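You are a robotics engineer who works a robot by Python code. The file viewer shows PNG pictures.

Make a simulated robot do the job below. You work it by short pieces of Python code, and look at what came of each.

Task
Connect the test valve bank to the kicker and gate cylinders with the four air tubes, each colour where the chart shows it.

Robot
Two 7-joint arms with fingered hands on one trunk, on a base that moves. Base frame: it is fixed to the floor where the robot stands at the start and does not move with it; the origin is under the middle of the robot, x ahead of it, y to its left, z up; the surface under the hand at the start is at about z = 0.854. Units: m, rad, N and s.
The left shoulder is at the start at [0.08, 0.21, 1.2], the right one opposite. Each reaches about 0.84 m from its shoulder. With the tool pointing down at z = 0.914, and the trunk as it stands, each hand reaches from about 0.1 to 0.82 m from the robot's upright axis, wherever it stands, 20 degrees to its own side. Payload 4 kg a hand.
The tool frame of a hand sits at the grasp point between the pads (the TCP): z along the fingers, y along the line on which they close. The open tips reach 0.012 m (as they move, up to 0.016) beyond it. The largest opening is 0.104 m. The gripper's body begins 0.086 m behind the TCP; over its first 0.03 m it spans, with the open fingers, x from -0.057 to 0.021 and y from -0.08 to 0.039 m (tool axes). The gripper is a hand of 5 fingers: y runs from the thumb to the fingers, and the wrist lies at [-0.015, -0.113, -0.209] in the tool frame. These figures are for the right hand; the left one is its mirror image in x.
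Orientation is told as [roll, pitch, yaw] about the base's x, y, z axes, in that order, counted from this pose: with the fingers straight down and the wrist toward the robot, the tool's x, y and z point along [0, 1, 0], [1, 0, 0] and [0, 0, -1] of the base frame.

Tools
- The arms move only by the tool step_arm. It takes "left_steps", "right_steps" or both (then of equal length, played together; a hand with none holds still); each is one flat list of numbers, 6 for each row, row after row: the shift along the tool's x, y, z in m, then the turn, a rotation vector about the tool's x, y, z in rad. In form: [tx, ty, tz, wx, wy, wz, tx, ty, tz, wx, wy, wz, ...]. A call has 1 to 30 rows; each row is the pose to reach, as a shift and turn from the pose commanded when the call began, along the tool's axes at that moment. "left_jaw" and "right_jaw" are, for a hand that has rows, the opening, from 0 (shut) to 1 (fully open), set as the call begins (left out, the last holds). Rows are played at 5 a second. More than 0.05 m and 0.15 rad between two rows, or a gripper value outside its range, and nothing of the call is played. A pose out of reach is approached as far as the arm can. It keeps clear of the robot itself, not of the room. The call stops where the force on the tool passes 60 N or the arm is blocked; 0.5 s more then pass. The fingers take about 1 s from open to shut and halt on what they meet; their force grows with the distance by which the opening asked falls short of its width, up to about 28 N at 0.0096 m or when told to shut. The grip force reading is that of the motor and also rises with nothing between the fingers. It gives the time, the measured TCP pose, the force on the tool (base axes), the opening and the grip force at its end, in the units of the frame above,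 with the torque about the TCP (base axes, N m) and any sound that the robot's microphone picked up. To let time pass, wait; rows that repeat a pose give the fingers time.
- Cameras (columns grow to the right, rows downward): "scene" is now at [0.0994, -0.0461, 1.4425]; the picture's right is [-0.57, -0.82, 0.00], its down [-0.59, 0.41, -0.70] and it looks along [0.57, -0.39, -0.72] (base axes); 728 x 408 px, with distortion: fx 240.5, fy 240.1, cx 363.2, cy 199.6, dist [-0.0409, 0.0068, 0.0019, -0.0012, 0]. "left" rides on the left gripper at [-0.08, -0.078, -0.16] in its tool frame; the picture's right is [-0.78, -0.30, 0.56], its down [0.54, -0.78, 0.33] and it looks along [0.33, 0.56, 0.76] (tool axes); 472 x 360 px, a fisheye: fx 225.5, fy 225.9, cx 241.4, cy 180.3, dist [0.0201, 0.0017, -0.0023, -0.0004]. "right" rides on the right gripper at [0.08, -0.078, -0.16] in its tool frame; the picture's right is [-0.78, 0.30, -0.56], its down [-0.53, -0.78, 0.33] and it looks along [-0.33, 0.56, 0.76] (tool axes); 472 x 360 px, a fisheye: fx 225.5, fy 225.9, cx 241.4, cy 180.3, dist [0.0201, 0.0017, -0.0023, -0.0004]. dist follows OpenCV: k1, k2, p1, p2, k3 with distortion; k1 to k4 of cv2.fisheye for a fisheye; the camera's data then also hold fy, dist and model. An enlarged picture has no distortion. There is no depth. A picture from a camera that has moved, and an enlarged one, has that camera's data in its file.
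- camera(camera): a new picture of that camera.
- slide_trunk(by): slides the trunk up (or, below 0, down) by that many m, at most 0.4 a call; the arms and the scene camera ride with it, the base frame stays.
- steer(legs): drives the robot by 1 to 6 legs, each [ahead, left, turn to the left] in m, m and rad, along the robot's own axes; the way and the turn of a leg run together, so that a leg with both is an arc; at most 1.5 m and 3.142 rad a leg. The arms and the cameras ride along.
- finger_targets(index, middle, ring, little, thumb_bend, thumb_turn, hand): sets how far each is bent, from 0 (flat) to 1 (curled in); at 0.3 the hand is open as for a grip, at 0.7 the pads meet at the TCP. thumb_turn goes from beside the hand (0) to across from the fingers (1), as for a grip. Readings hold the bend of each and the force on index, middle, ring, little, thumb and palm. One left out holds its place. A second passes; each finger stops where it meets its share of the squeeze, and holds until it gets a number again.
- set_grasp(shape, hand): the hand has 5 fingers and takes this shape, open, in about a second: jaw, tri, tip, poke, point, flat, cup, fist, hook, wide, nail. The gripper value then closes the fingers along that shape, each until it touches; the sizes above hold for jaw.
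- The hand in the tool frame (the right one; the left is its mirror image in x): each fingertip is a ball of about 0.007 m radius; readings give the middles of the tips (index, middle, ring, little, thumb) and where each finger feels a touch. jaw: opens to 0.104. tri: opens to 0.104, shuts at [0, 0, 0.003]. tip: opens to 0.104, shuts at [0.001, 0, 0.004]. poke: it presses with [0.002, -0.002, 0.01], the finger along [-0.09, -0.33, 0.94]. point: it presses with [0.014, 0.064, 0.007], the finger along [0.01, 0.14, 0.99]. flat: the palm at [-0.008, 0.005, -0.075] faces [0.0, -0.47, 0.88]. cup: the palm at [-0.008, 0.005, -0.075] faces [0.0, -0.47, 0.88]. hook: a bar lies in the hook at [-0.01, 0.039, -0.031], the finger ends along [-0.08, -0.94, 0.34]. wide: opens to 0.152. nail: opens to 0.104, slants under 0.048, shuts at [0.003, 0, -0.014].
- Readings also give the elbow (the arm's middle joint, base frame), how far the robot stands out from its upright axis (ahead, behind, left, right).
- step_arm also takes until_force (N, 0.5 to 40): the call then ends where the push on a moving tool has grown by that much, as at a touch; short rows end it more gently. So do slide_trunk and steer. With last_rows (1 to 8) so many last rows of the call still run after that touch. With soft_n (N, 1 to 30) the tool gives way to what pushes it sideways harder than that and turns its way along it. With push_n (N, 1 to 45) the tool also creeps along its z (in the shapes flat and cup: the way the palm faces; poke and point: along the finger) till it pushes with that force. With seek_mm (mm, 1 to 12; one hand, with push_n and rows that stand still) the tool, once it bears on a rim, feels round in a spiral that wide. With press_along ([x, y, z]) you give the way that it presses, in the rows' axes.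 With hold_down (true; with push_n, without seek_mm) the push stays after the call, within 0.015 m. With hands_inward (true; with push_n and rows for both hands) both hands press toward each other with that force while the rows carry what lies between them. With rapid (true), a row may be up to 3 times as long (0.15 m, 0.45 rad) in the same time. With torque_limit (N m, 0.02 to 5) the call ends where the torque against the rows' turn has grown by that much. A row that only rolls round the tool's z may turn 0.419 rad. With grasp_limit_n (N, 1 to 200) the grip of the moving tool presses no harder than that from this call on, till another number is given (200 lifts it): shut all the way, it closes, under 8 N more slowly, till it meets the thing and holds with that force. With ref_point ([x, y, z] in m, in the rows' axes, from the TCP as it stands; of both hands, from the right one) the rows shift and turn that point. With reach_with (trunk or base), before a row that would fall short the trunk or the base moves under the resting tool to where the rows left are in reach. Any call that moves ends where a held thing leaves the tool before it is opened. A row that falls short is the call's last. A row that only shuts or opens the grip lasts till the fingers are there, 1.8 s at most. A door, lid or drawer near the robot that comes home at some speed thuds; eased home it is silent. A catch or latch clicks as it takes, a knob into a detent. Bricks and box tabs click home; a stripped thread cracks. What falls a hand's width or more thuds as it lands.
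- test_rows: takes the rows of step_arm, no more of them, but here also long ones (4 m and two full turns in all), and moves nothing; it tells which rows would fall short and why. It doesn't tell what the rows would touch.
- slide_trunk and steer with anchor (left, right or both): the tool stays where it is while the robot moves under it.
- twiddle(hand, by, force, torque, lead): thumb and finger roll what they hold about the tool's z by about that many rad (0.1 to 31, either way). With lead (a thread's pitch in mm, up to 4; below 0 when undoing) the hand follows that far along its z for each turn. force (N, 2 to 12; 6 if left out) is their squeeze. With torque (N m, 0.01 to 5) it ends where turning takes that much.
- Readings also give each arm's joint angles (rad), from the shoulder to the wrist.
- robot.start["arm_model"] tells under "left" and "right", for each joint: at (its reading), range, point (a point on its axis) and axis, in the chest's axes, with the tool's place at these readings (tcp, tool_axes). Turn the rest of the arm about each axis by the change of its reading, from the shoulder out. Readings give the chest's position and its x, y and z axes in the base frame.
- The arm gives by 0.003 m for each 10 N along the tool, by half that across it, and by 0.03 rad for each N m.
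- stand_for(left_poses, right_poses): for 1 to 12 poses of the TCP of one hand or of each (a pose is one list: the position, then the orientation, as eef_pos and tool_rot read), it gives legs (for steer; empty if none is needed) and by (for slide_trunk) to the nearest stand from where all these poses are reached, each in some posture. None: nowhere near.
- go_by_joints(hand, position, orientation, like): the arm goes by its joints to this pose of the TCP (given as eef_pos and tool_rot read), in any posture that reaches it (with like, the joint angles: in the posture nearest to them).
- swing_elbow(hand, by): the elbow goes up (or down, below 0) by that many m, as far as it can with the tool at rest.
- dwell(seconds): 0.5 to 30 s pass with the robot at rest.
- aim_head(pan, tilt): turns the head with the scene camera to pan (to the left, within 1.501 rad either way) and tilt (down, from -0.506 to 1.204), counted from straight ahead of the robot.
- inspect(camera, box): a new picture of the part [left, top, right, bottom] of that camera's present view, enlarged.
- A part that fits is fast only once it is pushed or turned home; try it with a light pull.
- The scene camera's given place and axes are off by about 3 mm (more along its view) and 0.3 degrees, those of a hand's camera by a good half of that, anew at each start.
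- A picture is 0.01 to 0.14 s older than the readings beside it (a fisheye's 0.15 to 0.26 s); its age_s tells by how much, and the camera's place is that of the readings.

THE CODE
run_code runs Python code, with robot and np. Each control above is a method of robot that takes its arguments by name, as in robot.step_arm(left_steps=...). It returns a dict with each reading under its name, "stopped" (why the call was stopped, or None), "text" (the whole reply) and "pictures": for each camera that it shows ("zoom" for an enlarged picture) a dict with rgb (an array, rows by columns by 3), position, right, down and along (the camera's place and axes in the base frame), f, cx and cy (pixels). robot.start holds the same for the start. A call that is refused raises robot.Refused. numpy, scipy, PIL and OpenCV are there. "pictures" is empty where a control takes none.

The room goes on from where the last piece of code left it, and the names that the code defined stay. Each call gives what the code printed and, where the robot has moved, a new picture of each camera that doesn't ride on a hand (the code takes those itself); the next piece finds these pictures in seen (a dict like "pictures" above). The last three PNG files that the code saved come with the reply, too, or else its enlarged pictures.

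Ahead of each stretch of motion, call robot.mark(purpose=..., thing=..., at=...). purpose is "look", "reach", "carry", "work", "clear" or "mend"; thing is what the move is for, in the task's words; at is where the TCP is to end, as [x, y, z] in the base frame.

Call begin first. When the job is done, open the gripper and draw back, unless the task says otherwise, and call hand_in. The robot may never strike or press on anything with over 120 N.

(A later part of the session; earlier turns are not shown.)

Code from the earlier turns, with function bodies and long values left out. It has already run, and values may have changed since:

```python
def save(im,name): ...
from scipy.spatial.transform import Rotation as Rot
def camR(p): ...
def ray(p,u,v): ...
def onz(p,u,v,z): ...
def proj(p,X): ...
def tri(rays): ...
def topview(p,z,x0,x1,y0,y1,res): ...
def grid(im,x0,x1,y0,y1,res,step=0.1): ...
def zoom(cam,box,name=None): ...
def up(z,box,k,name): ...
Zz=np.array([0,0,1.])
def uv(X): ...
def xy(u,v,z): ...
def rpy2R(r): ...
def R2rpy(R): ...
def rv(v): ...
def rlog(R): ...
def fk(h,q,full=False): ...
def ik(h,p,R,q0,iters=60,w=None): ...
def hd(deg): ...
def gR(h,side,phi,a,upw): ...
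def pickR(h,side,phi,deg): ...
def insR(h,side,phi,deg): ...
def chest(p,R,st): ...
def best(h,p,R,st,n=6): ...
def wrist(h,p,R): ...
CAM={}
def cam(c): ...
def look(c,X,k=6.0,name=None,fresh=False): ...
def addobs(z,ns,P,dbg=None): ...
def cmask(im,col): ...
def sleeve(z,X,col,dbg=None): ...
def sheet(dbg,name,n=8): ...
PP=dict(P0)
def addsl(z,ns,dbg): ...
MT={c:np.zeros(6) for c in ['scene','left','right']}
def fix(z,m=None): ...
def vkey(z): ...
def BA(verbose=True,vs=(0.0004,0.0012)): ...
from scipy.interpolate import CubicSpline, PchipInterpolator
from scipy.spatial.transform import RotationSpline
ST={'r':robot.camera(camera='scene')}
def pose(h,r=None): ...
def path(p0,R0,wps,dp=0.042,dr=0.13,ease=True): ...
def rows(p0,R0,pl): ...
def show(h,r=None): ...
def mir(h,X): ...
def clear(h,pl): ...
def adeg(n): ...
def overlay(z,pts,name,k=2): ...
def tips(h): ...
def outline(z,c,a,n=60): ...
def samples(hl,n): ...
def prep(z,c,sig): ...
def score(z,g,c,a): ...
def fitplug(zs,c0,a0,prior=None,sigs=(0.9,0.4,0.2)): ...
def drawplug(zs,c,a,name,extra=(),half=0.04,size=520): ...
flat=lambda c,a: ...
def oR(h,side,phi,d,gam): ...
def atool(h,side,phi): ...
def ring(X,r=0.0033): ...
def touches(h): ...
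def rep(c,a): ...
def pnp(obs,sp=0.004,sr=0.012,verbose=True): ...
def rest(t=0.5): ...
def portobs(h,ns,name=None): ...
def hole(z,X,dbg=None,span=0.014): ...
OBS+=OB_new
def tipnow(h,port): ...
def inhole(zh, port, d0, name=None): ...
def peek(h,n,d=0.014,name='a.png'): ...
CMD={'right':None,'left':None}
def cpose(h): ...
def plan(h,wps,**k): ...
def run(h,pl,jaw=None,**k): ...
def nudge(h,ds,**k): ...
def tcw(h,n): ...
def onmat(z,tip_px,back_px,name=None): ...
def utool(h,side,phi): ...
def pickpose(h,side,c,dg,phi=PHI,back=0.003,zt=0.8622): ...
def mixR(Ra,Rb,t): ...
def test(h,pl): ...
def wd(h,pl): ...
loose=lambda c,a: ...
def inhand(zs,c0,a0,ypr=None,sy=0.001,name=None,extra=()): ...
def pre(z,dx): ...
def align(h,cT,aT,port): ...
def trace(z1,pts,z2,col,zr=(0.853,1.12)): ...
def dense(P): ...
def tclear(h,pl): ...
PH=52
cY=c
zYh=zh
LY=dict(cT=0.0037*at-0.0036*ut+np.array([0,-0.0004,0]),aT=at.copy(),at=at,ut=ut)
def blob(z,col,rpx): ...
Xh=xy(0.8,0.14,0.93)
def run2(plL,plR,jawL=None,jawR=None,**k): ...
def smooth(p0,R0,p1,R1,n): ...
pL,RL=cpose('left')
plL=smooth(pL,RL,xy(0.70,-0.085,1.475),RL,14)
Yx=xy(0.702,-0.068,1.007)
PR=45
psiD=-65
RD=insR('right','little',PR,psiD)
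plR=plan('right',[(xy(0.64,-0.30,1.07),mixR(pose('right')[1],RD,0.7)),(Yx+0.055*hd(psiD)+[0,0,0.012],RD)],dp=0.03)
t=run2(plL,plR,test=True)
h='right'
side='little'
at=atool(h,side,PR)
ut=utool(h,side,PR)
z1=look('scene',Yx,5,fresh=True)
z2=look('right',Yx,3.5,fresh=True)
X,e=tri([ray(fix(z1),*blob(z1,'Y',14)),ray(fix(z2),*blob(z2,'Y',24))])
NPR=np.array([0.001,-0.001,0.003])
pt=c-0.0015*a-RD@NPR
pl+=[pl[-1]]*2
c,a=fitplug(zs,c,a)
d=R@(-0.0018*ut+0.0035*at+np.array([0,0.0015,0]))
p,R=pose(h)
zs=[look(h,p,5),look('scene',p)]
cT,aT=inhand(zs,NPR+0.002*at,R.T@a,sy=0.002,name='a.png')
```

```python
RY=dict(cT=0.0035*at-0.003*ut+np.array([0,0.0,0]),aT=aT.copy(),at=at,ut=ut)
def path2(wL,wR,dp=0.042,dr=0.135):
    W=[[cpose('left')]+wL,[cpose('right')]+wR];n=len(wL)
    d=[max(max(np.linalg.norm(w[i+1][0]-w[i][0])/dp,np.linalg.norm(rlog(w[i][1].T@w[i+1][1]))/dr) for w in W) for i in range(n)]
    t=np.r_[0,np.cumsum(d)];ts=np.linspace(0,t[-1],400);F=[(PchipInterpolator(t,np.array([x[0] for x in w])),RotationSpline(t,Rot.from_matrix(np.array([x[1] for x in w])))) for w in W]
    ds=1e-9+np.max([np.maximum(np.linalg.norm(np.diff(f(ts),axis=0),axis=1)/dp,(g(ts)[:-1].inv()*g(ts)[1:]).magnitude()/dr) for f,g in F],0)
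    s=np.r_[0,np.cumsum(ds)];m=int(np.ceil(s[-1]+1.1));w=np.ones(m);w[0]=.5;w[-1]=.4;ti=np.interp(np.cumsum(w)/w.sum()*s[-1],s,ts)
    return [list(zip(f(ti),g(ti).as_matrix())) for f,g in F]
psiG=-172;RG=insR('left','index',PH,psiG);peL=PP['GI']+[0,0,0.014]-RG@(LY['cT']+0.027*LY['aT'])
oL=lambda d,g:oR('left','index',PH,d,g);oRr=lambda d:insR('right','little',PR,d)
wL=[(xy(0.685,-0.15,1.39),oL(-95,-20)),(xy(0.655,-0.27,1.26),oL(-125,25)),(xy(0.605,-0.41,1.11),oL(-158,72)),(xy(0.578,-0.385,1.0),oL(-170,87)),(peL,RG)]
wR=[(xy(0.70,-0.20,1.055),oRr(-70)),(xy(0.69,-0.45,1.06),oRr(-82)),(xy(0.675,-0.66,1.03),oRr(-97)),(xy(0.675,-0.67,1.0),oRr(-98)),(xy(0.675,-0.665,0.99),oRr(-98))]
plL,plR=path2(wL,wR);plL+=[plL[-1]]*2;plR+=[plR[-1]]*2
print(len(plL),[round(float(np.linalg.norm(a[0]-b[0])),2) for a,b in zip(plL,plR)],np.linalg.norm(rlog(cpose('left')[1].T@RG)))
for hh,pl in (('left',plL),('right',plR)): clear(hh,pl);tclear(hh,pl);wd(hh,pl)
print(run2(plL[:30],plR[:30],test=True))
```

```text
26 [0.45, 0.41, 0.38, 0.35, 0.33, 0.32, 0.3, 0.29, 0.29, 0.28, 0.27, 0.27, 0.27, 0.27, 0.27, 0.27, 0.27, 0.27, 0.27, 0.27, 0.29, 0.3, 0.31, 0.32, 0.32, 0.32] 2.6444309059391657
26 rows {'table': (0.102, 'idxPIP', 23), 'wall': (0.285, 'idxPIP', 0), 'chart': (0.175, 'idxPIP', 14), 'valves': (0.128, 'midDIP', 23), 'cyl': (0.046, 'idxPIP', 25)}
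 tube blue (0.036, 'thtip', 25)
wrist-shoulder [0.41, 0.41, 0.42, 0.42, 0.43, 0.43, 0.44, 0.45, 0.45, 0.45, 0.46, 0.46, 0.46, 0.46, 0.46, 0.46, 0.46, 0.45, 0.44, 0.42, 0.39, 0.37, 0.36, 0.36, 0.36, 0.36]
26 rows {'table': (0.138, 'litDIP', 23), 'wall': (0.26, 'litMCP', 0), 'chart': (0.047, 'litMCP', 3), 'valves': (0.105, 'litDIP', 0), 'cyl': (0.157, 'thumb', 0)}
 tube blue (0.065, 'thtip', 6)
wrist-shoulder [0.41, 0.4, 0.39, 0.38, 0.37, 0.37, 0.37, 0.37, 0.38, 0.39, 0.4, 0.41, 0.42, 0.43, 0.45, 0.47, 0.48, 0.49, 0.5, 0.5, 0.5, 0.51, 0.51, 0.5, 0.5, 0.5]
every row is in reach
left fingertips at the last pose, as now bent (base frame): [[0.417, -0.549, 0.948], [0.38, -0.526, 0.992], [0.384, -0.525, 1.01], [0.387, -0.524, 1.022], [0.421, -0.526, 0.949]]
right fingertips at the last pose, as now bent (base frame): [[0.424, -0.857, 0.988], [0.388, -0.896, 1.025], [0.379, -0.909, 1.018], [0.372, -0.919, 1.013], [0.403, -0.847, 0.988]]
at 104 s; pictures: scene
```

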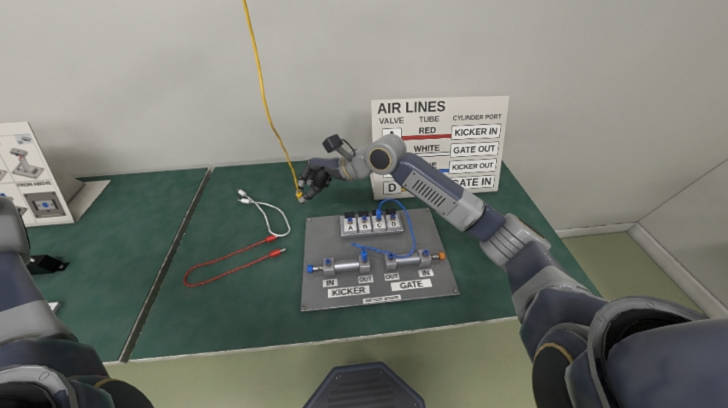

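```python
robot.mark(purpose='carry',thing='yellow tube, first end to gate IN',at=list(PP['GI']+[0,0,0.018]))
r=run2(plL,plR)
h='left';side='index';at,ut,cT,aT=LY['at'],LY['ut'],LY['cT'],LY['aT']
p,R=pose(h)
zs=[look(h,p-[0,0,0.02],4),look('scene',p-[0,0,0.02]),look('right',p-[0,0,0.02])]
drawplug(zs,p+R@cT,R@aT,'a.png',[ring(PP['GI'])],0.045,size=440)
up(CAM[h],(0,0,472,360),2,'b.png');z=look('scene',xy(0.62,-0.42,0.95),2.4,'c.png')
```

```text
t 107.1 stop: stopped in row 13 (left hand): the held thing left the tool; the commanded pose is now the measured one uv [ 0.6567 -0.2601  1.2678] F [0.1 0.6 0. ] T [-0.03, 0.01, 0.01] w 0.0 g 5.3 ff [0.0, 0.0, 0.0, 0.0, 0.0, 0.0]
  tips [-0.0012, 0.0059, 0.0043] [-0.0002, -0.0054, 0.0029] q [0.187, 1.944, -1.009, 1.292, 1.595, -1.531, 0.737] elb [0.5492 0.1031 1.2997]
  >> right_touch: [[0.0007, 0.0071, 0.0035], -, -, -, [0.0005, -0.0072, 0.0039]]
  >> left joints allow a turn about the tool's z of: [1.745, 0.0]
  >> right joints allow a turn about the tool's z of: [2.269, -1.571]
  >> stopped in row 13 (left hand): the held thing left the tool; the commanded pose is now the measured one
t 107.1 stop: stopped in row 13 (left hand): the held thing left the tool; the commanded pose is now the measured one uv [ 0.6925 -0.4367  1.0595] F [0.5 0.9 0.3] T [-0.05, -0.02, -0.03] w 0.0078 g 8.6 ff [9.1, 0.0, 0.0, 0.0, 9.1, 0.0]
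  tips [0.0014, 0.0107, 0.004] [0.0003, -0.0121, 0.0036] q [1.183, 1.025, -0.902, 1.546, 1.637, -1.445, 0.267] elb [ 0.3505 -0.6164  1.0314]
  >> right_touch: [[0.0007, 0.0071, 0.0035], -, -, -, [0.0005, -0.0072, 0.0039]]
  >> left joints allow a turn about the tool's z of: [1.745, 0.0]
  >> right joints allow a turn about the tool's z of: [2.269, -1.571]
  >> stopped in row 13 (left hand): the held thing left the tool; the commanded pose is now the measured one
at 109 s; pictures: scene, a.png, b.png, c.png
```

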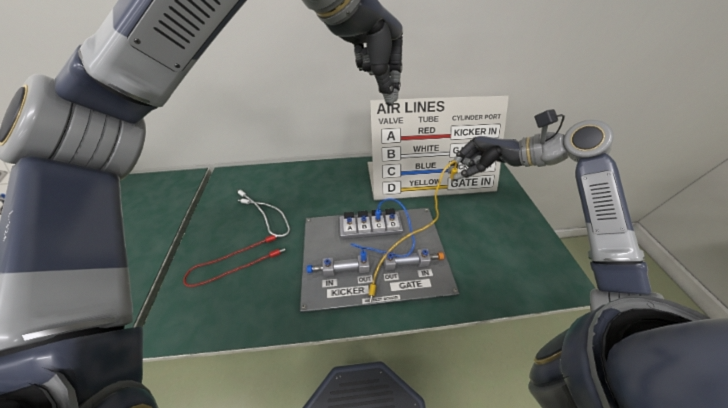

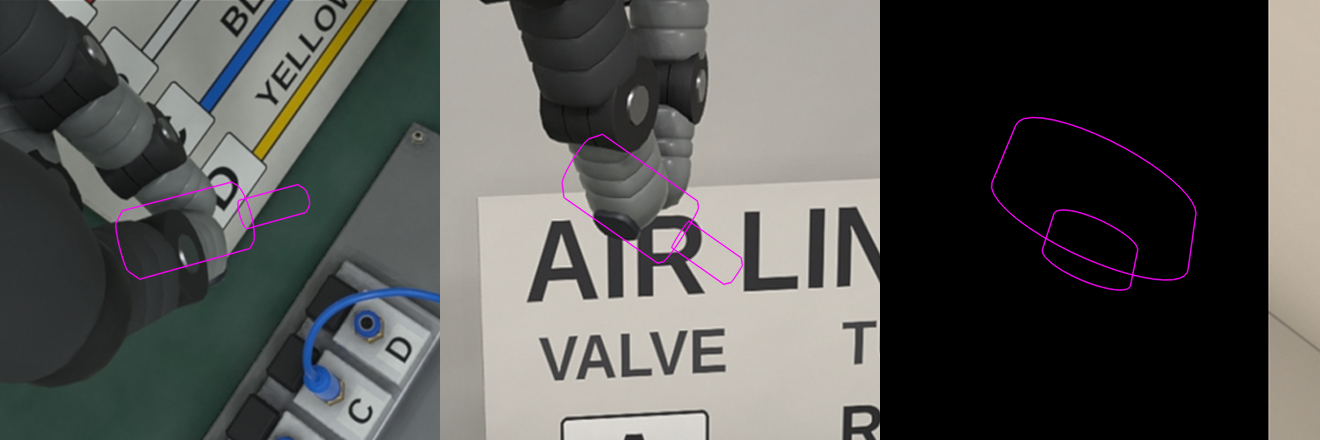

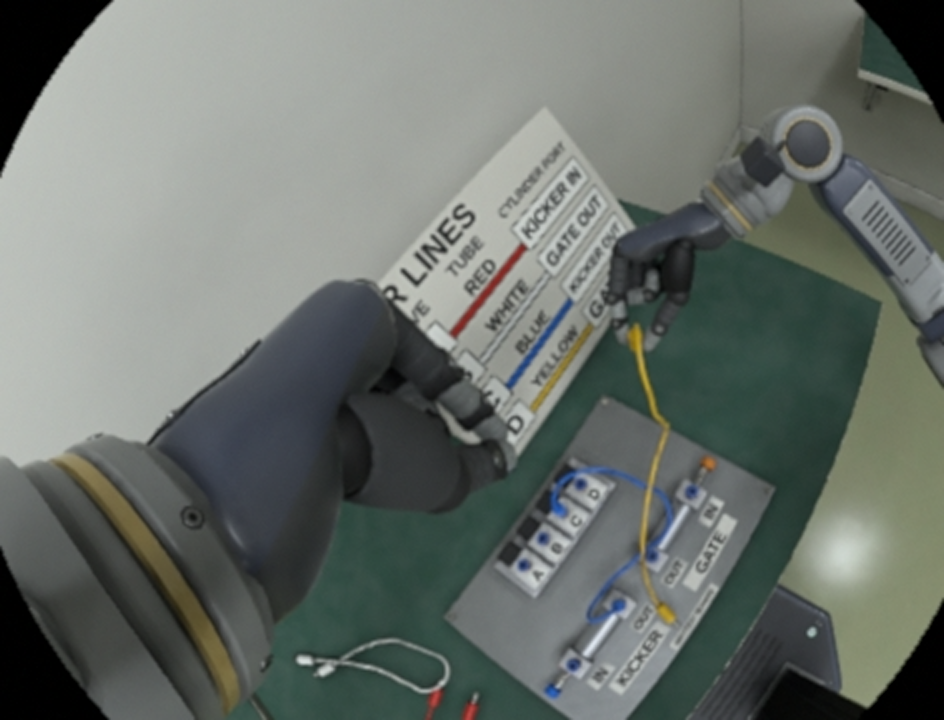

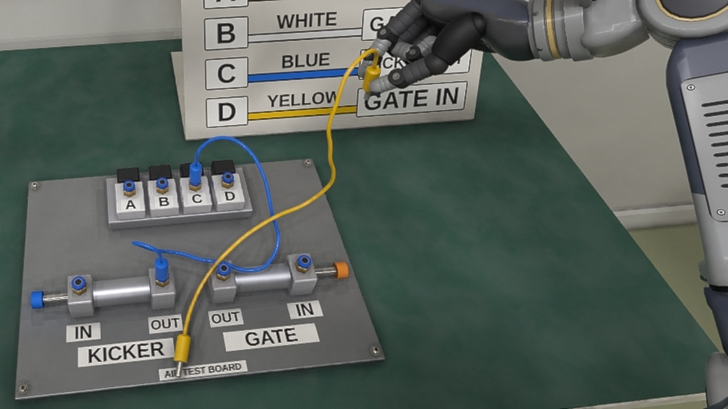

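```python
zz=look('scene',xy(0.58,-0.26,0.89),4.5,'a.png')
PL=45;psiG=170;RG=insR('left','index',PL,psiG)
CMD['left']=CMD['right']=None;RL=pose('left')[1]
wL=[(xy(0.68,-0.14,1.25),mixR(RL,RG,0.25)),(xy(0.69,-0.08,1.19),mixR(RL,RG,0.6)),(xy(0.68,-0.09,1.14),mixR(RL,RG,0.85)),(xy(0.66,-0.12,1.11),RG)]
wR=[(xy(0.64,-0.39,1.11),oRr(-78)),(xy(0.545,-0.31,1.25),oRr(-70)),(xy(0.555,-0.34,1.385),oRr(-70)),(xy(0.62,-0.44,1.42),oRr(-72))]
plL,plR=path2(wL,wR,dp=0.035)
print(len(plL),[round(float(np.linalg.norm(a[0]-b[0])),2) for a,b in zip(plL,plR)])
for hh,pl in (('left',plL),('right',plR)): clear(hh,pl);tclear(hh,pl);wd(hh,pl)
print(run2(plL[:30],plR[:30],test=True))
```

```text
18 [0.28, 0.28, 0.29, 0.29, 0.28, 0.27, 0.27, 0.27, 0.27, 0.28, 0.3, 0.32, 0.35, 0.38, 0.4, 0.42, 0.44, 0.45]
18 rows {'table': (0.265, 'idxPIP', 17), 'wall': (0.294, 'litMCP', 3), 'chart': (0.194, 'idxPIP', 1), 'valves': (0.21, 'idxPIP', 17), 'cyl': (0.21, 'idxPIP', 17)}
 tube blue (0.166, 'idxPIP', 17)
wrist-shoulder [0.45, 0.44, 0.43, 0.42, 0.41, 0.4, 0.39, 0.38, 0.37, 0.36, 0.35, 0.33, 0.32, 0.31, 0.3, 0.29, 0.28, 0.28]
18 rows {'table': (0.211, 'litDIP', 0), 'wall': (0.292, 'idxPIP', 0), 'chart': (0.071, 'idxPIP', 0), 'valves': (0.201, 'idxPIP', 0), 'cyl': (0.197, 'litDIP', 1)}
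 tube blue (0.131, 'idxtip', 2)
wrist-shoulder [0.4, 0.38, 0.37, 0.35, 0.33, 0.31, 0.3, 0.29, 0.3, 0.32, 0.34, 0.37, 0.4, 0.43, 0.46, 0.48, 0.51, 0.52]
right hand would fall short: row 15, 16, 17, 18 (row 15: the arm would meet the robot's body; short by 0.019 m and 0.0 rad; the last pose is in reach with the trunk moved by 0.05 m; with reach_with the robot looks for a place from which the rows are in reach)
left fingertips at the last pose, as now bent (base frame): [[0.579, -0.341, 1.107], [0.55, -0.317, 1.158], [0.557, -0.318, 1.175], [0.563, -0.32, 1.187], [0.585, -0.333, 1.11]]
right fingertips at the last pose, as now bent (base frame): [[0.446, -0.62, 1.418], [0.431, -0.671, 1.456], [0.427, -0.687, 1.449], [0.426, -0.699, 1.444], [0.423, -0.62, 1.42]]
at 109 s; pictures: scene, a.png
```

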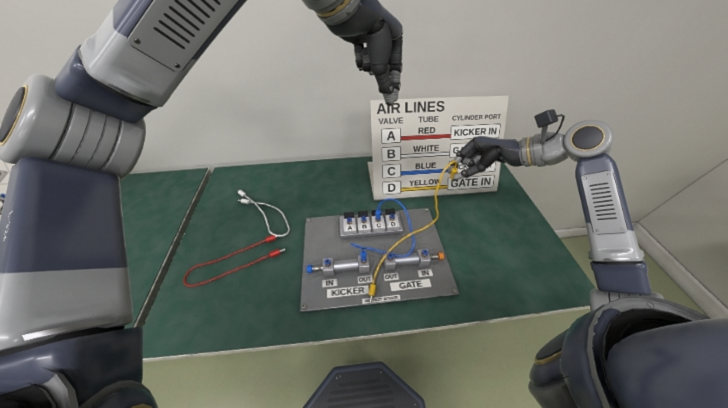

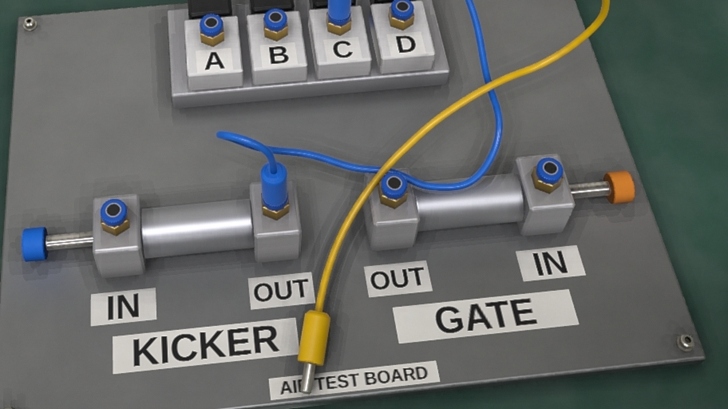

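```python
for d_,g_,e_ in [(-90,90,(0.63,-0.44,1.41)),(-72,105,(0.62,-0.44,1.41)),(-90,105,(0.63,-0.44,1.41)),(-60,105,(0.62,-0.44,1.41)),(-90,115,(0.63,-0.44,1.41))]:
    Rf=oR('right','little',PR,d_,g_);R0_=cpose('right')[1]
    wR=[(xy(0.645,-0.39,1.11),mixR(R0_,Rf,.2)),(xy(0.575,-0.32,1.24),mixR(R0_,Rf,.6)),(xy(0.585,-0.35,1.36),mixR(R0_,Rf,.9)),(xy(*e_),Rf)]
    plL,plR=path2(wL,wR,dp=0.035);print(d_,g_,run2(plL,plR,test=True).split('\n')[0])
```

```text
-90 90 right hand would fall short: row 15, 16, 17 (row 15: the arm would meet the robot's body; short by 0.009 m and 0.0 rad; the last pose is in reach with the trunk moved by 0.05 m; with reach_with the robot looks for a place from which the rows are in reach)
-72 105 every row is in reach
-90 105 every row is in reach
-60 105 right hand would fall short: row 17 (row 17: the arm would meet the robot's body; short by 0.014 m and 0.0 rad; the last pose is in reach with the trunk moved by 0.05 m; with reach_with the robot looks for a place from which the rows are in reach)
-90 115 every row is in reach
at 109 s; pictures: scene
```

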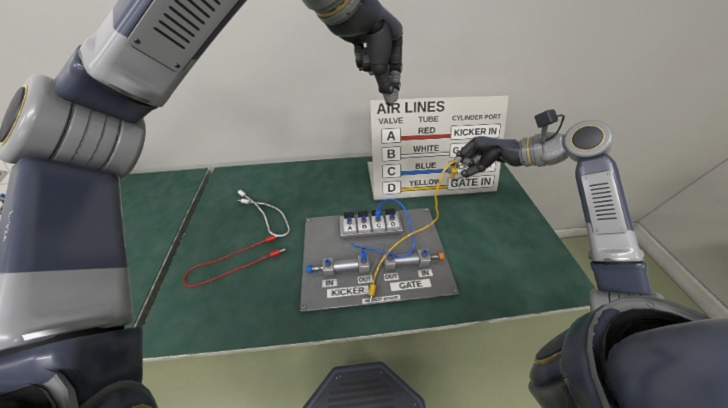

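```python
Rf=oR('right','little',PR,-85,103)
wR=[(xy(0.645,-0.39,1.11),mixR(R0_,Rf,.15)),(xy(0.575,-0.32,1.24),mixR(R0_,Rf,.5)),(xy(0.585,-0.35,1.355),mixR(R0_,Rf,.9)),(xy(0.63,-0.44,1.40),Rf)]
plL,plR=path2(wL,wR,dp=0.03);t=run2(plL,plR,test=True);print(t)
if t.startswith('every'):
    robot.mark(purpose='mend',thing='lift the yellow tube so its dropped end hangs free',at=list(plR[-1][0]))
    r=run2(plL,plR,jawL=0.36)
    r=rest(1.5)
    z=look('scene',xy(0.6,-0.38,1.02),2.4,'a.png');up(cam('left'),(0,0,472,360),2,'b.png')
```

```text
every row is in reach
left fingertips at the last pose, as now bent (base frame): [[0.579, -0.341, 1.107], [0.55, -0.317, 1.158], [0.557, -0.318, 1.175], [0.563, -0.32, 1.187], [0.585, -0.333, 1.11]]
right fingertips at the last pose, as now bent (base frame): [[0.456, -0.626, 1.399], [0.428, -0.679, 1.424], [0.421, -0.692, 1.414], [0.418, -0.702, 1.406], [0.434, -0.621, 1.4]]
t 113.6 stop: None uv [ 0.66   -0.1218  1.1112] F [-0.4  0.3 -0.7] T [0.0, -0.02, -0.01] w 0.0383 g 0.0 ff [0.1, 0.1, 0.1, 0.0, 0.0, 0.0]
  tips [0.0002, 0.0263, 0.004] [-0.0005, -0.0265, 0.0035] q [0.782, 1.248, -1.033, 2.049, 1.353, -1.223, -0.883] elb [0.4616 0.2461 1.0975]
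  >> right_touch: [[-0.0004, 0.0071, 0.0044], -, -, -, [0.0, -0.0066, 0.0038]]
  >> left joints allow a turn about the tool's z of: [2.793, -5.236]
  >> right joints allow a turn about the tool's z of: [0.0, -1.745]
t 113.6 stop: None uv [ 0.6284 -0.4407  1.4015] F [ 0.7 -0.2 -0.1] T [-0.02, 0.01, -0.01] w 0.0055 g 8.6 ff [8.6, 0.1, 0.0, 0.1, 8.5, 0.1]
  tips [0.0012, 0.0118, 0.0055] [-0.0002, -0.0112, 0.0024] q [1.093, 1.73, -0.438, 1.22, 2.035, -1.71, 0.836] elb [ 0.401  -0.653   1.2316]
  >> right_touch: [[-0.0004, 0.0071, 0.0044], -, -, -, [0.0, -0.0066, 0.0038]]
  >> left joints allow a turn about the tool's z of: [2.793, -5.236]
  >> right joints allow a turn about the tool's z of: [0.0, -1.745]
at 116 s; pictures: scene, a.png, b.png
```

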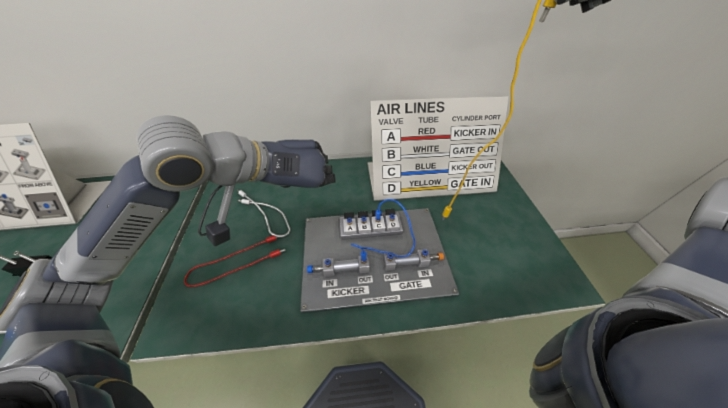

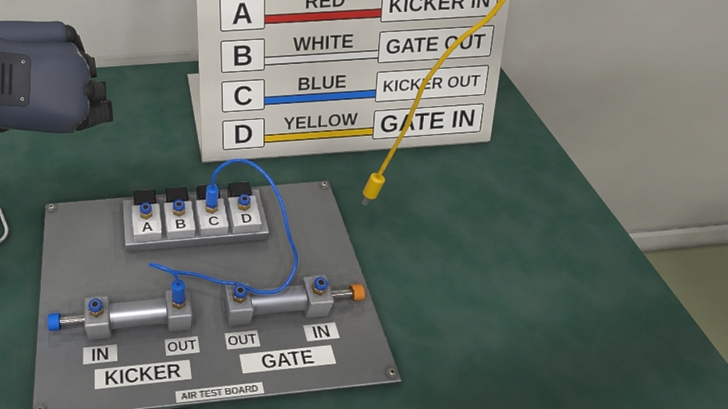

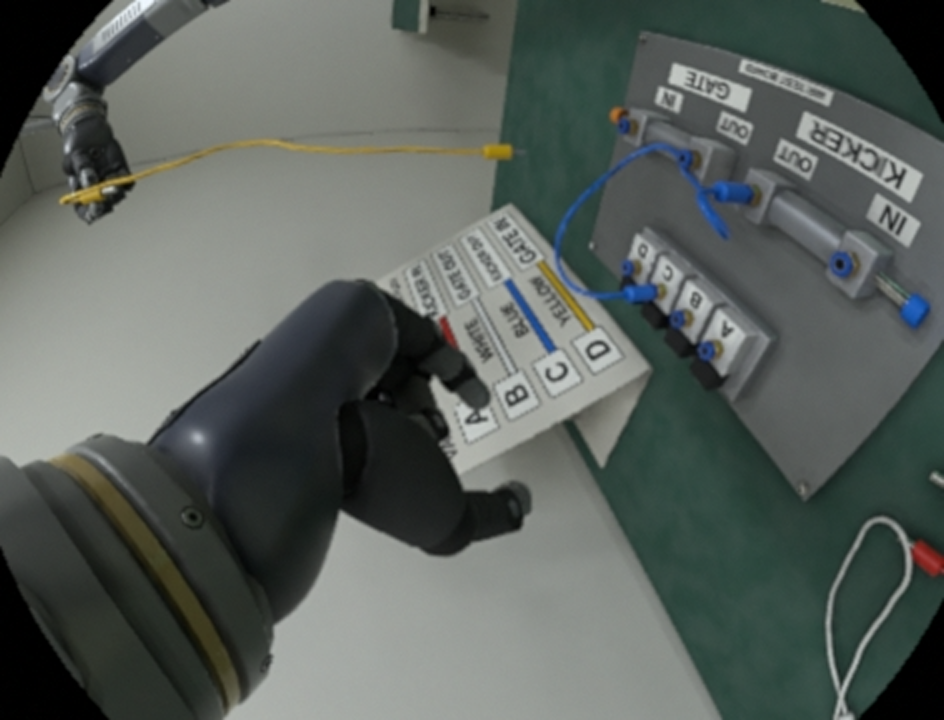

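```python
h='left';side='index';at=atool(h,side,PL);ut=utool(h,side,PL)
ob=portobs('left',['A','B','D','KI','GI','GO'],'b.png');dx=pnp(ob,0.002,0.005)
OBS+=ob;BA(False);print({c:np.round(MT[c]*1000,1) for c in MT},uv(PP['GI']))
Xh=xy(0.62,-0.42,1.03);z1=look('scene',Xh,5,fresh=True);z2=look('left',Xh,5,fresh=True)
X,e=tri([ray(fix(z1),*blob(z1,'Y',14)),ray(fix(z2),*blob(z2,'Y',18))]);print(uv(X),e)
c,a=fitplug([z2,z1],X,-Zz);print(uv(c),uv(a));drawplug([z2,z1],c,a,'a.png');cY2=c
NPL=np.array([-0.0006,0.0,0.0036])
pt=c-0.002*a-RG@NPL
pl=plan(h,[(xy(0.59,-0.30,1.07),RG),(pt+0.045*hd(psiG),RG)],dp=0.035)+[(pt+d*hd(psiG),RG) for d in (0.028,0.012,0.003,0,0,0)]
clear(h,pl);tclear(h,pl);wd(h,pl);print(test(h,pl))
```

```text
left A [205.9641 232.7443] [-5.9214 -5.3316]
left B [207.8158 239.263 ] [-5.1664 -5.2755]
left D [212.0163 244.5585] [-4.0091 -5.0288]
left KI [178.2493 257.452 ] [-6.6855 -1.9886]
left GI [203.6728 262.5281] [-3.3249 -4.3048]
left GO [197.3284 261.4935] [-4.4289 -3.6266]
pnp [ 0.7 -0.8 -0.6 -1.7  0.8  0.3] res mm [[0.01, 0.03], [-0.0, 0.04], [-0.04, -0.05], [-0.02, -0.08], [-0.01, -0.0], [0.07, 0.04]]
Traceback (most recent call last):
  File "code76", line 4, in <module>
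    OBS+=ob;BA(False);print({c:np.round(MT[c]*1000,1) for c in MT},uv(PP['GI']))
            ~~^^^^^^^
  File "code14", line 28, in BA
    s=least_squares(res,x0,x_scale=0.001,loss='soft_l1',f_scale=2)
  File "code14", line 22, in res
    r.append(M[i]/(s*np.array([.002,.002,.004,.004,.004,.004])))
             ~^^^
IndexError: index 3 is out of bounds for axis 0 with size 3
at 117 s; pictures: b.png
```

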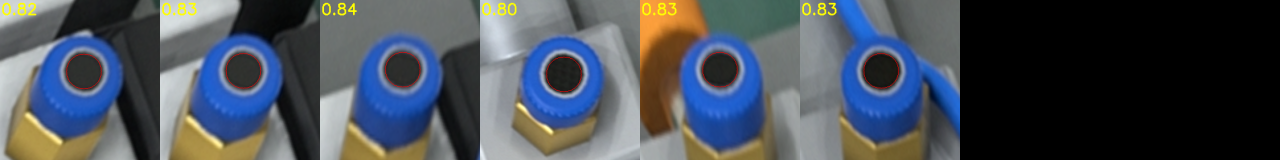

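```python
_BA=BA
def BA(v=False):
    del MT['none']
    try: _BA(v)
    finally: MT['none']=np.zeros(6)
BA(False);print({c:np.round(MT[c]*1000,1) for c in MT},uv(PP['GI']))
Xh=xy(0.62,-0.42,1.03);z1=look('scene',Xh,5,fresh=True);z2=look('left',Xh,5,fresh=True)
X,e=tri([ray(fix(z1),*blob(z1,'Y',14)),ray(fix(z2),*blob(z2,'Y',18))]);print(uv(X),e)
c,a=fitplug([z2,z1],X,-Zz);print(uv(c),uv(a));drawplug([z2,z1],c,a,'a.png');cY2=c
NPL=np.array([-0.0006,0.0,0.0036])
pt=c-0.002*a-RG@NPL
pl=plan(h,[(xy(0.59,-0.30,1.07),RG),(pt+0.045*hd(psiG),RG)],dp=0.035)+[(pt+d*hd(psiG),RG) for d in (0.028,0.012,0.003,0,0,0)]
clear(h,pl);tclear(h,pl);wd(h,pl);print(test(h,pl))
```

```text
{'scene': array([-0.4,  0.9, -2.6, -0.4,  2.5,  3. ]), 'left': array([ 1. ,  0.1, -1. , -4. , -0.1,  0. ]), 'right': array([ 1.4, -0.7,  1.3, -1.9, -0.3, -2.7]), 'none': array([0., 0., 0., 0., 0., 0.])} [ 0.5788 -0.3662  0.9064]
[ 0.6215 -0.408   1.0066] [0.00010607978578512112, 0.00010607978578535363]
[ 0.6219 -0.4082  1.0064] [-0.0949  0.1437 -0.9851]
17 rows {'table': (0.166, 'idxPIP', 16), 'wall': (0.373, 'litDIP', 0), 'chart': (0.185, 'litDIP', 16), 'valves': (0.149, 'thumb', 14), 'cyl': (0.109, 'idxPIP', 11)}
 tube blue (0.072, 'thtip', 13)
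wrist-shoulder [0.27, 0.27, 0.26, 0.26, 0.27, 0.27, 0.29, 0.31, 0.32, 0.35, 0.35, 0.37, 0.38, 0.38, 0.39, 0.39, 0.39]
every row is in reach
left fingertips at the last pose, as now bent (base frame): [[0.435, -0.618, 1.009], [0.424, -0.577, 1.051], [0.43, -0.577, 1.069], [0.434, -0.578, 1.081], [0.461, -0.572, 1.01]]
at 117 s; pictures: scene, a.png
```

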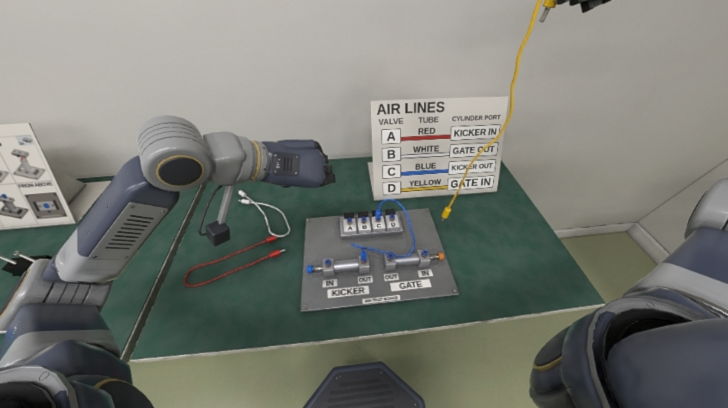

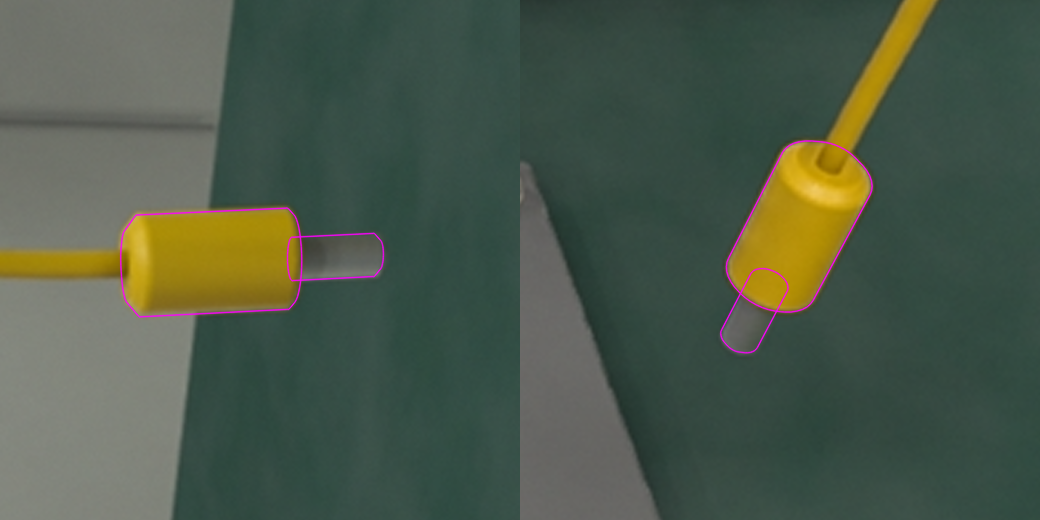

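```python
def tiltto(R,a0,a1):
    ax=np.cross(a0,a1);s=np.linalg.norm(ax);return rv(ax/s*np.arcsin(s))@R if s>1e-6 else R
Rg=tiltto(RG,-Zz,a);pt=c-0.002*a-Rg@NPL;uw=Rg@ut
pl=plan(h,[(xy(0.59,-0.30,1.07),mixR(RG,Rg,0.6)),(pt+0.045*uw,Rg)],dp=0.035)+[(pt+d*uw,Rg) for d in (0.028,0.012,0.003,0,0,0)]
t=test(h,pl);print(t);aY2=a
if t.startswith('every'):
    robot.mark(purpose='mend',thing='take the hanging yellow end again',at=list(pt))
    r=run(h,pl);p,R=pose(h)
    zs=[look(h,c,5),look('scene',c),look('right',c)];drawplug(zs,c,a,'a.png',size=440)
    print('plug in tool',np.round((R.T@(c-p)-NPL)*1000,1),(R.T@(c-p)-NPL)@ut,(R.T@(c-p)-NPL)@at)
```

```text
every row is in reach
left fingertips at the last pose, as now bent (base frame): [[0.435, -0.618, 1.006], [0.426, -0.584, 1.054], [0.433, -0.588, 1.072], [0.437, -0.59, 1.084], [0.461, -0.572, 1.013]]
t 120.7 stop: None uv [ 0.6215 -0.4098  1.0127] F [-0.8 -0.3  0.3] T [0.02, 0.03, -0.02] w 0.0383 g 0.0 ff [0.0, 0.0, 0.0, 0.1, 0.0, 0.0]
  tips [0.0002, 0.0263, 0.004] [-0.0005, -0.0265, 0.0035] q [-0.209, 1.368, -1.344, 1.492, 0.838, -1.147, -0.3] elb [ 0.564  -0.0068  1.1317]
  >> left_mean force: [-0.25, 0.18, 0.02]
  >> right_mean force: [-0.35, -0.27, -0.27]
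  >> right_touch: [[0.0014, 0.0074, 0.0043], -, -, -, [0.0011, -0.0061, 0.0029]]
  >> left joints allow a turn about the tool's z of: [2.269, -3.491]
  meas-cmd [ 1.2 -1.2  1.1] [-4.  2.  2.]
plug in tool [-3.3 -0.9  1.5] 0.0012457374118055619 0.003415046485689237
at 122 s; pictures: scene, a.png
```

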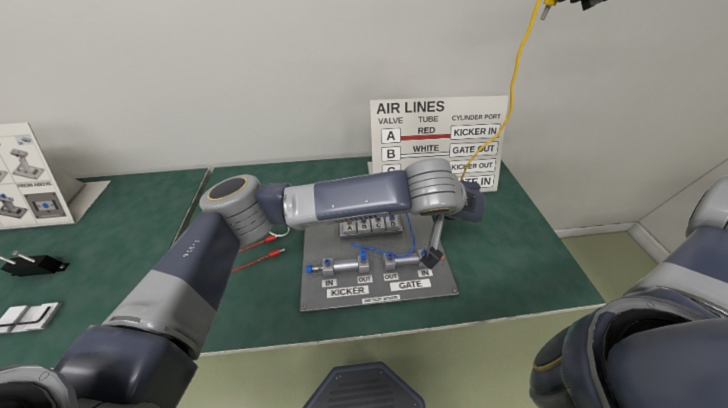

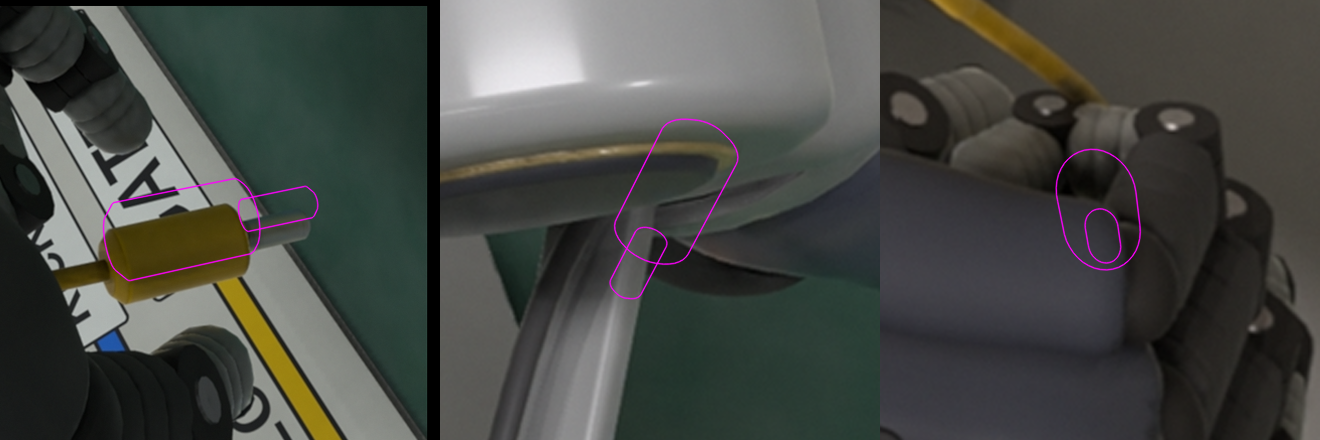

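```python
zh=look(h,c,6,fresh=True);zz=fix(zh);vd=c-zz['position'];vd/=np.linalg.norm(vd)
c1,a1=fitplug([zh],c+R@np.array([0,-0.004,0]),a,None,(1.2,0.6,0.3));
def depthscan(zh,c1,a1,ds,ref=None):
    zz=fix(zh);vd=c1-zz['position'];vd/=np.linalg.norm(vd);g=prep(zh,c1,0.12);out=[]
    for d in ds:
        c0=c1+d*vd;pr=lambda c,a:(((c-c0)@vd)/0.0003)**2+0.01*(((a-a1)@vd)/0.05)**2
        c_,a_=fitplug([zh],c0,a1,pr,(0.25,0.12));s=score(zz,g,c_,a_);out.append((s,c_,a_))
        if ref is not None: print(round(d*1000,1),round(s,3),'up/y/along',np.round(np.array([ut,[0,1,0],at])@(R.T@(c_-p)-ref)*1000,1),'axis',np.round(np.array([ut,[0,1,0]])@(R.T@a_),3))
    return max(out,key=lambda o:o[0])
s,c2,a2=depthscan(zh,c1,a1,np.arange(-6,7,2)*0.001,NPL);drawplug([zh],c2,a2,'a.png',size=700,half=0.03)
zt=look('scene',c+[0,0,0.09],5,'b.png')
print([np.round(uv(t-c2)*1000,1) for t in tips(h)])
```

```text
-6.0 0.559 up/y/along [-2.5 -4.4  1.3] axis [ 0.058 -0.016]
-4.0 0.606 up/y/along [-4.2 -3.6  2.1] axis [ 0.063 -0.021]
-2.0 0.678 up/y/along [-5.8 -2.9  3. ] axis [ 0.057 -0.022]
0.0 0.76 up/y/along [-7.6 -2.1  3.6] axis [ 0.067 -0.027]
2.0 0.772 up/y/along [-9.3 -1.4  4.3] axis [ 0.07  -0.029]
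4.0 0.722 up/y/along [-11.1  -0.6   4.9] axis [ 0.056 -0.023]
6.0 0.686 up/y/along [-12.7   0.1   5.8] axis [ 0.088 -0.04 ]
[array([-12.8, -26.3,   2.1]), array([-4.2, 25.5,  8.5])]
at 130 s; pictures: a.png, b.png
```

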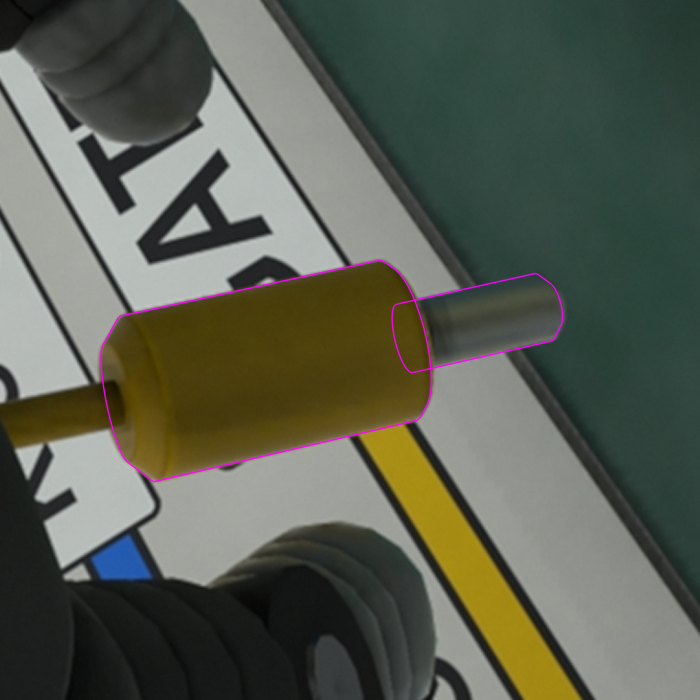

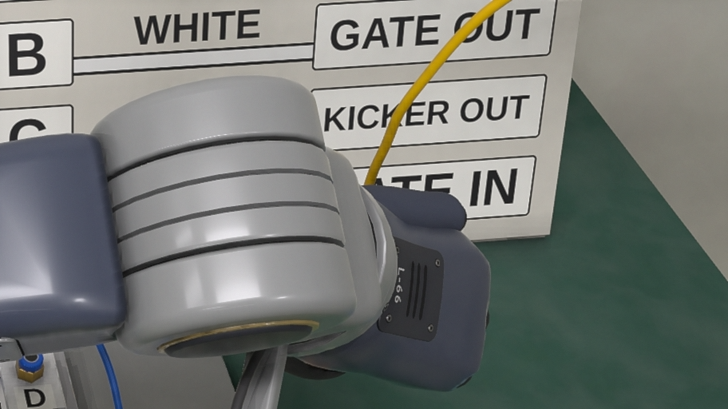

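```python
PL=56;at=atool(h,side,PL);ut=utool(h,side,PL);RG=insR('left','index',PL,psiG);Rg=tiltto(RG,-Zz,aY2)
p,R=cpose(h);pt=cY2-0.002*aY2-Rg@NPL+xy(-0.001,0.002,-0.001)
pl=plan(h,[(pt,Rg)],dr=0.08);r=run(h,pl+[pl[-1]]*4)
p,R=pose(h);zh=look(h,cY2,6,fresh=True)
c1,a1=fitplug([zh],cY2,aY2,None,(2,1.2,0.6,0.3))
s,c2,a2=depthscan(zh,c1,a1,np.arange(-6,7,2)*0.001,NPL);drawplug([zh],c2,a2,'a.png',size=700,half=0.03)
```

```text
t 134.9 stop: None uv [ 0.6182 -0.4067  1.0108] F [-0.3 -0.4  0.4] T [0.0, 0.0, 0.0] w 0.0383 g 0.0 ff [0.1, 0.1, 0.1, 0.1, 0.0, 0.0]
  tips [0.0002, 0.0263, 0.004] [-0.0005, -0.0265, 0.0035] q [-0.188, 1.351, -1.449, 1.607, 0.6, -1.117, -0.201] elb [ 0.5659 -0.001   1.1326]
  >> left_mean force: [-0.25, -0.04, 0.06]
  >> right_mean force: [0.2, 0.14, -0.59]
  >> right_touch: [[0.0021, 0.007, 0.0047], -, -, -, [0.0018, -0.0072, 0.0036]]
  >> left joints allow a turn about the tool's z of: [2.793, -3.491]
  meas-cmd [-0.6 -0.3  0.6] [ 4. -1. -1.]
-6.0 0.716 up/y/along [-0.6 -3.   0.5] axis [ 0.085 -0.037]
-4.0 0.825 up/y/along [-2.4 -2.2  1. ] axis [ 0.086 -0.038]
-2.0 0.91 up/y/along [-4.2 -1.5  1.5] axis [ 0.085 -0.036]
0.0 0.938 up/y/along [-6.  -0.8  1.9] axis [ 0.107 -0.045]
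2.0 0.904 up/y/along [-7.8 -0.   2.3] axis [ 0.124 -0.05 ]
4.0 0.847 up/y/along [-9.7  0.7  2.8] axis [ 0.14  -0.056]
6.0 0.795 up/y/along [-11.4   1.5   3.3] axis [ 0.126 -0.053]
at 135 s; pictures: scene, a.png
```

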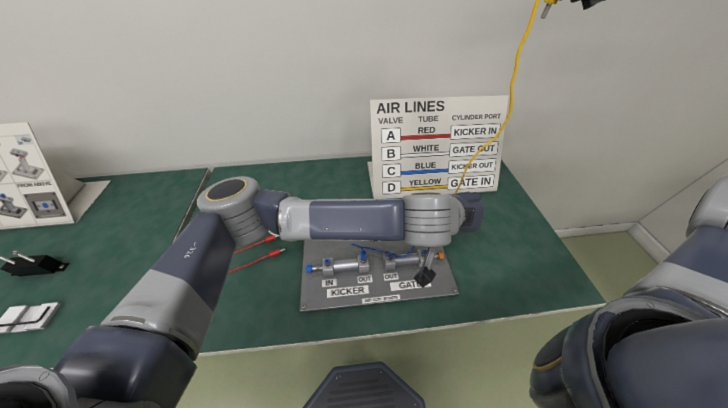

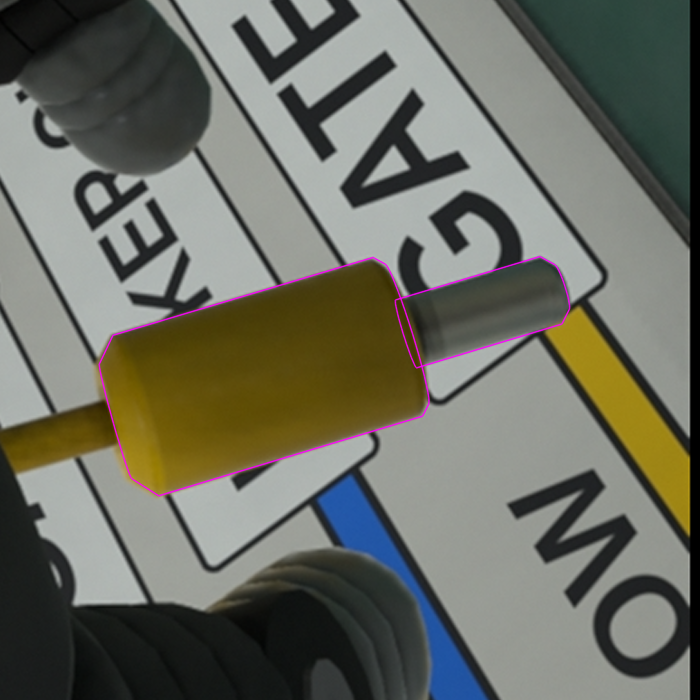

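```python
c_,a_=fitplug([zYh],cY,hd(-110.7),flat);zz=fix(zYh);vd=c_-zz['position'];vd/=np.linalg.norm(vd);g=prep(zYh,c_,0.12)
for d in np.arange(-6,7,2)*0.001:
    c0=c_+d*vd;cc,aa=fitplug([zYh],c0,a_,lambda c,a:(((c-c0)@vd)/0.0003)**2+(a[2]/0.02)**2,(0.25,0.12));print(d,round(score(zz,g,cc,aa),3),uv(cc))
z4=look(h,p,4,fresh=True);overlay(z4,[(t,0.007,(255,255,0)) for t in tips(h)]+[(p+R@NPL,0.001,(0,255,255))],'a.png')
zh=look(h,cY2,6,fresh=True);s,c2,a2=depthscan(zh,c2,a2,np.arange(-2,3,1)*0.001,NPL)
```

```text
-0.006 0.634 [ 0.8682 -0.1222  0.8634]
-0.004 0.662 [ 0.8687 -0.123   0.8616]
-0.002 0.686 [ 0.8692 -0.1237  0.8598]
0.0 0.697 [ 0.8698 -0.1243  0.858 ]
0.002 0.695 [ 0.8703 -0.125   0.8562]
0.004 0.681 [ 0.8709 -0.1257  0.8544]
0.006 0.671 [ 0.8714 -0.1264  0.8526]
-2.0 0.894 up/y/along [-4.2 -1.5  1.5] axis [ 0.085 -0.036]
-1.0 0.917 up/y/along [-5.1 -1.1  1.7] axis [ 0.095 -0.04 ]
0.0 0.922 up/y/along [-6.  -0.8  1.9] axis [ 0.106 -0.044]
1.0 0.911 up/y/along [-6.9 -0.4  2.1] axis [ 0.117 -0.049]
2.0 0.889 up/y/along [-7.8 -0.   2.3] axis [ 0.123 -0.049]
at 135 s; pictures: a.png
```

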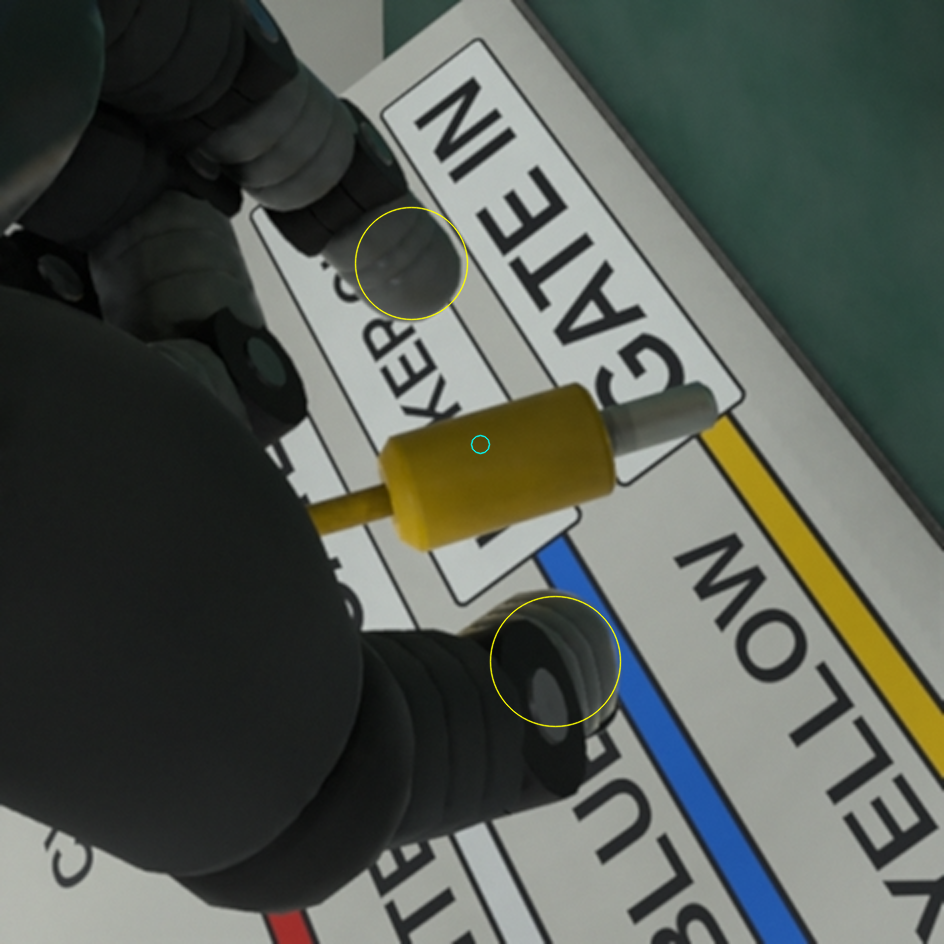

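```python
p,R=cpose(h);d=R@(-0.0054*ut+np.array([0,-0.001,0]))
r=run(h,[(p+d,R)]*4)
p,R=pose(h);zh=look(h,c2,6,fresh=True);c1,a1=fitplug([zh],c2,a2,None,(0.9,0.5,0.3))
s,c2,a2=depthscan(zh,c1,a1,np.arange(-3,4,1.5)*0.001,NPL);drawplug([zh],c2,a2,'a.png',size=600,half=0.03)
```

```text
t 135.8 stop: None uv [ 0.6234 -0.407   1.012 ] F [-0.  -0.9  0.3] T [-0.01, -0.03, -0.01] w 0.0383 g 0.0 ff [0.0, 0.1, 0.1, 0.0, 0.0, 0.1]
  tips [0.0002, 0.0263, 0.004] [-0.0005, -0.0265, 0.0035] q [-0.182, 1.353, -1.445, 1.593, 0.609, -1.103, -0.218] elb [0.566  0.0034 1.1304]
  >> left_mean force: [0.16, 0.1, -0.05]
  >> right_mean force: [-0.22, -0.31, -0.33]
  >> right_touch: [[0.0005, 0.0074, 0.0037], -, -, -, [0.001, -0.0068, 0.0026]]
  >> left joints allow a turn about the tool's z of: [2.793, -3.491]
  meas-cmd [-0.8 -0.7  2.3] [ 4. -1. -1.]
-3.0 0.905 up/y/along [ 0.2 -0.4  3.5] axis [ 0.069 -0.031]
-1.5 0.958 up/y/along [-1.1  0.2  3.7] axis [ 0.081 -0.037]
0.0 0.963 up/y/along [-2.5  0.8  4.1] axis [ 0.105 -0.047]
1.5 0.949 up/y/along [-3.8  1.3  4.4] axis [ 0.122 -0.053]
3.0 0.911 up/y/along [-5.2  1.9  4.8] axis [ 0.127 -0.056]
at 136 s; pictures: scene, a.png
```

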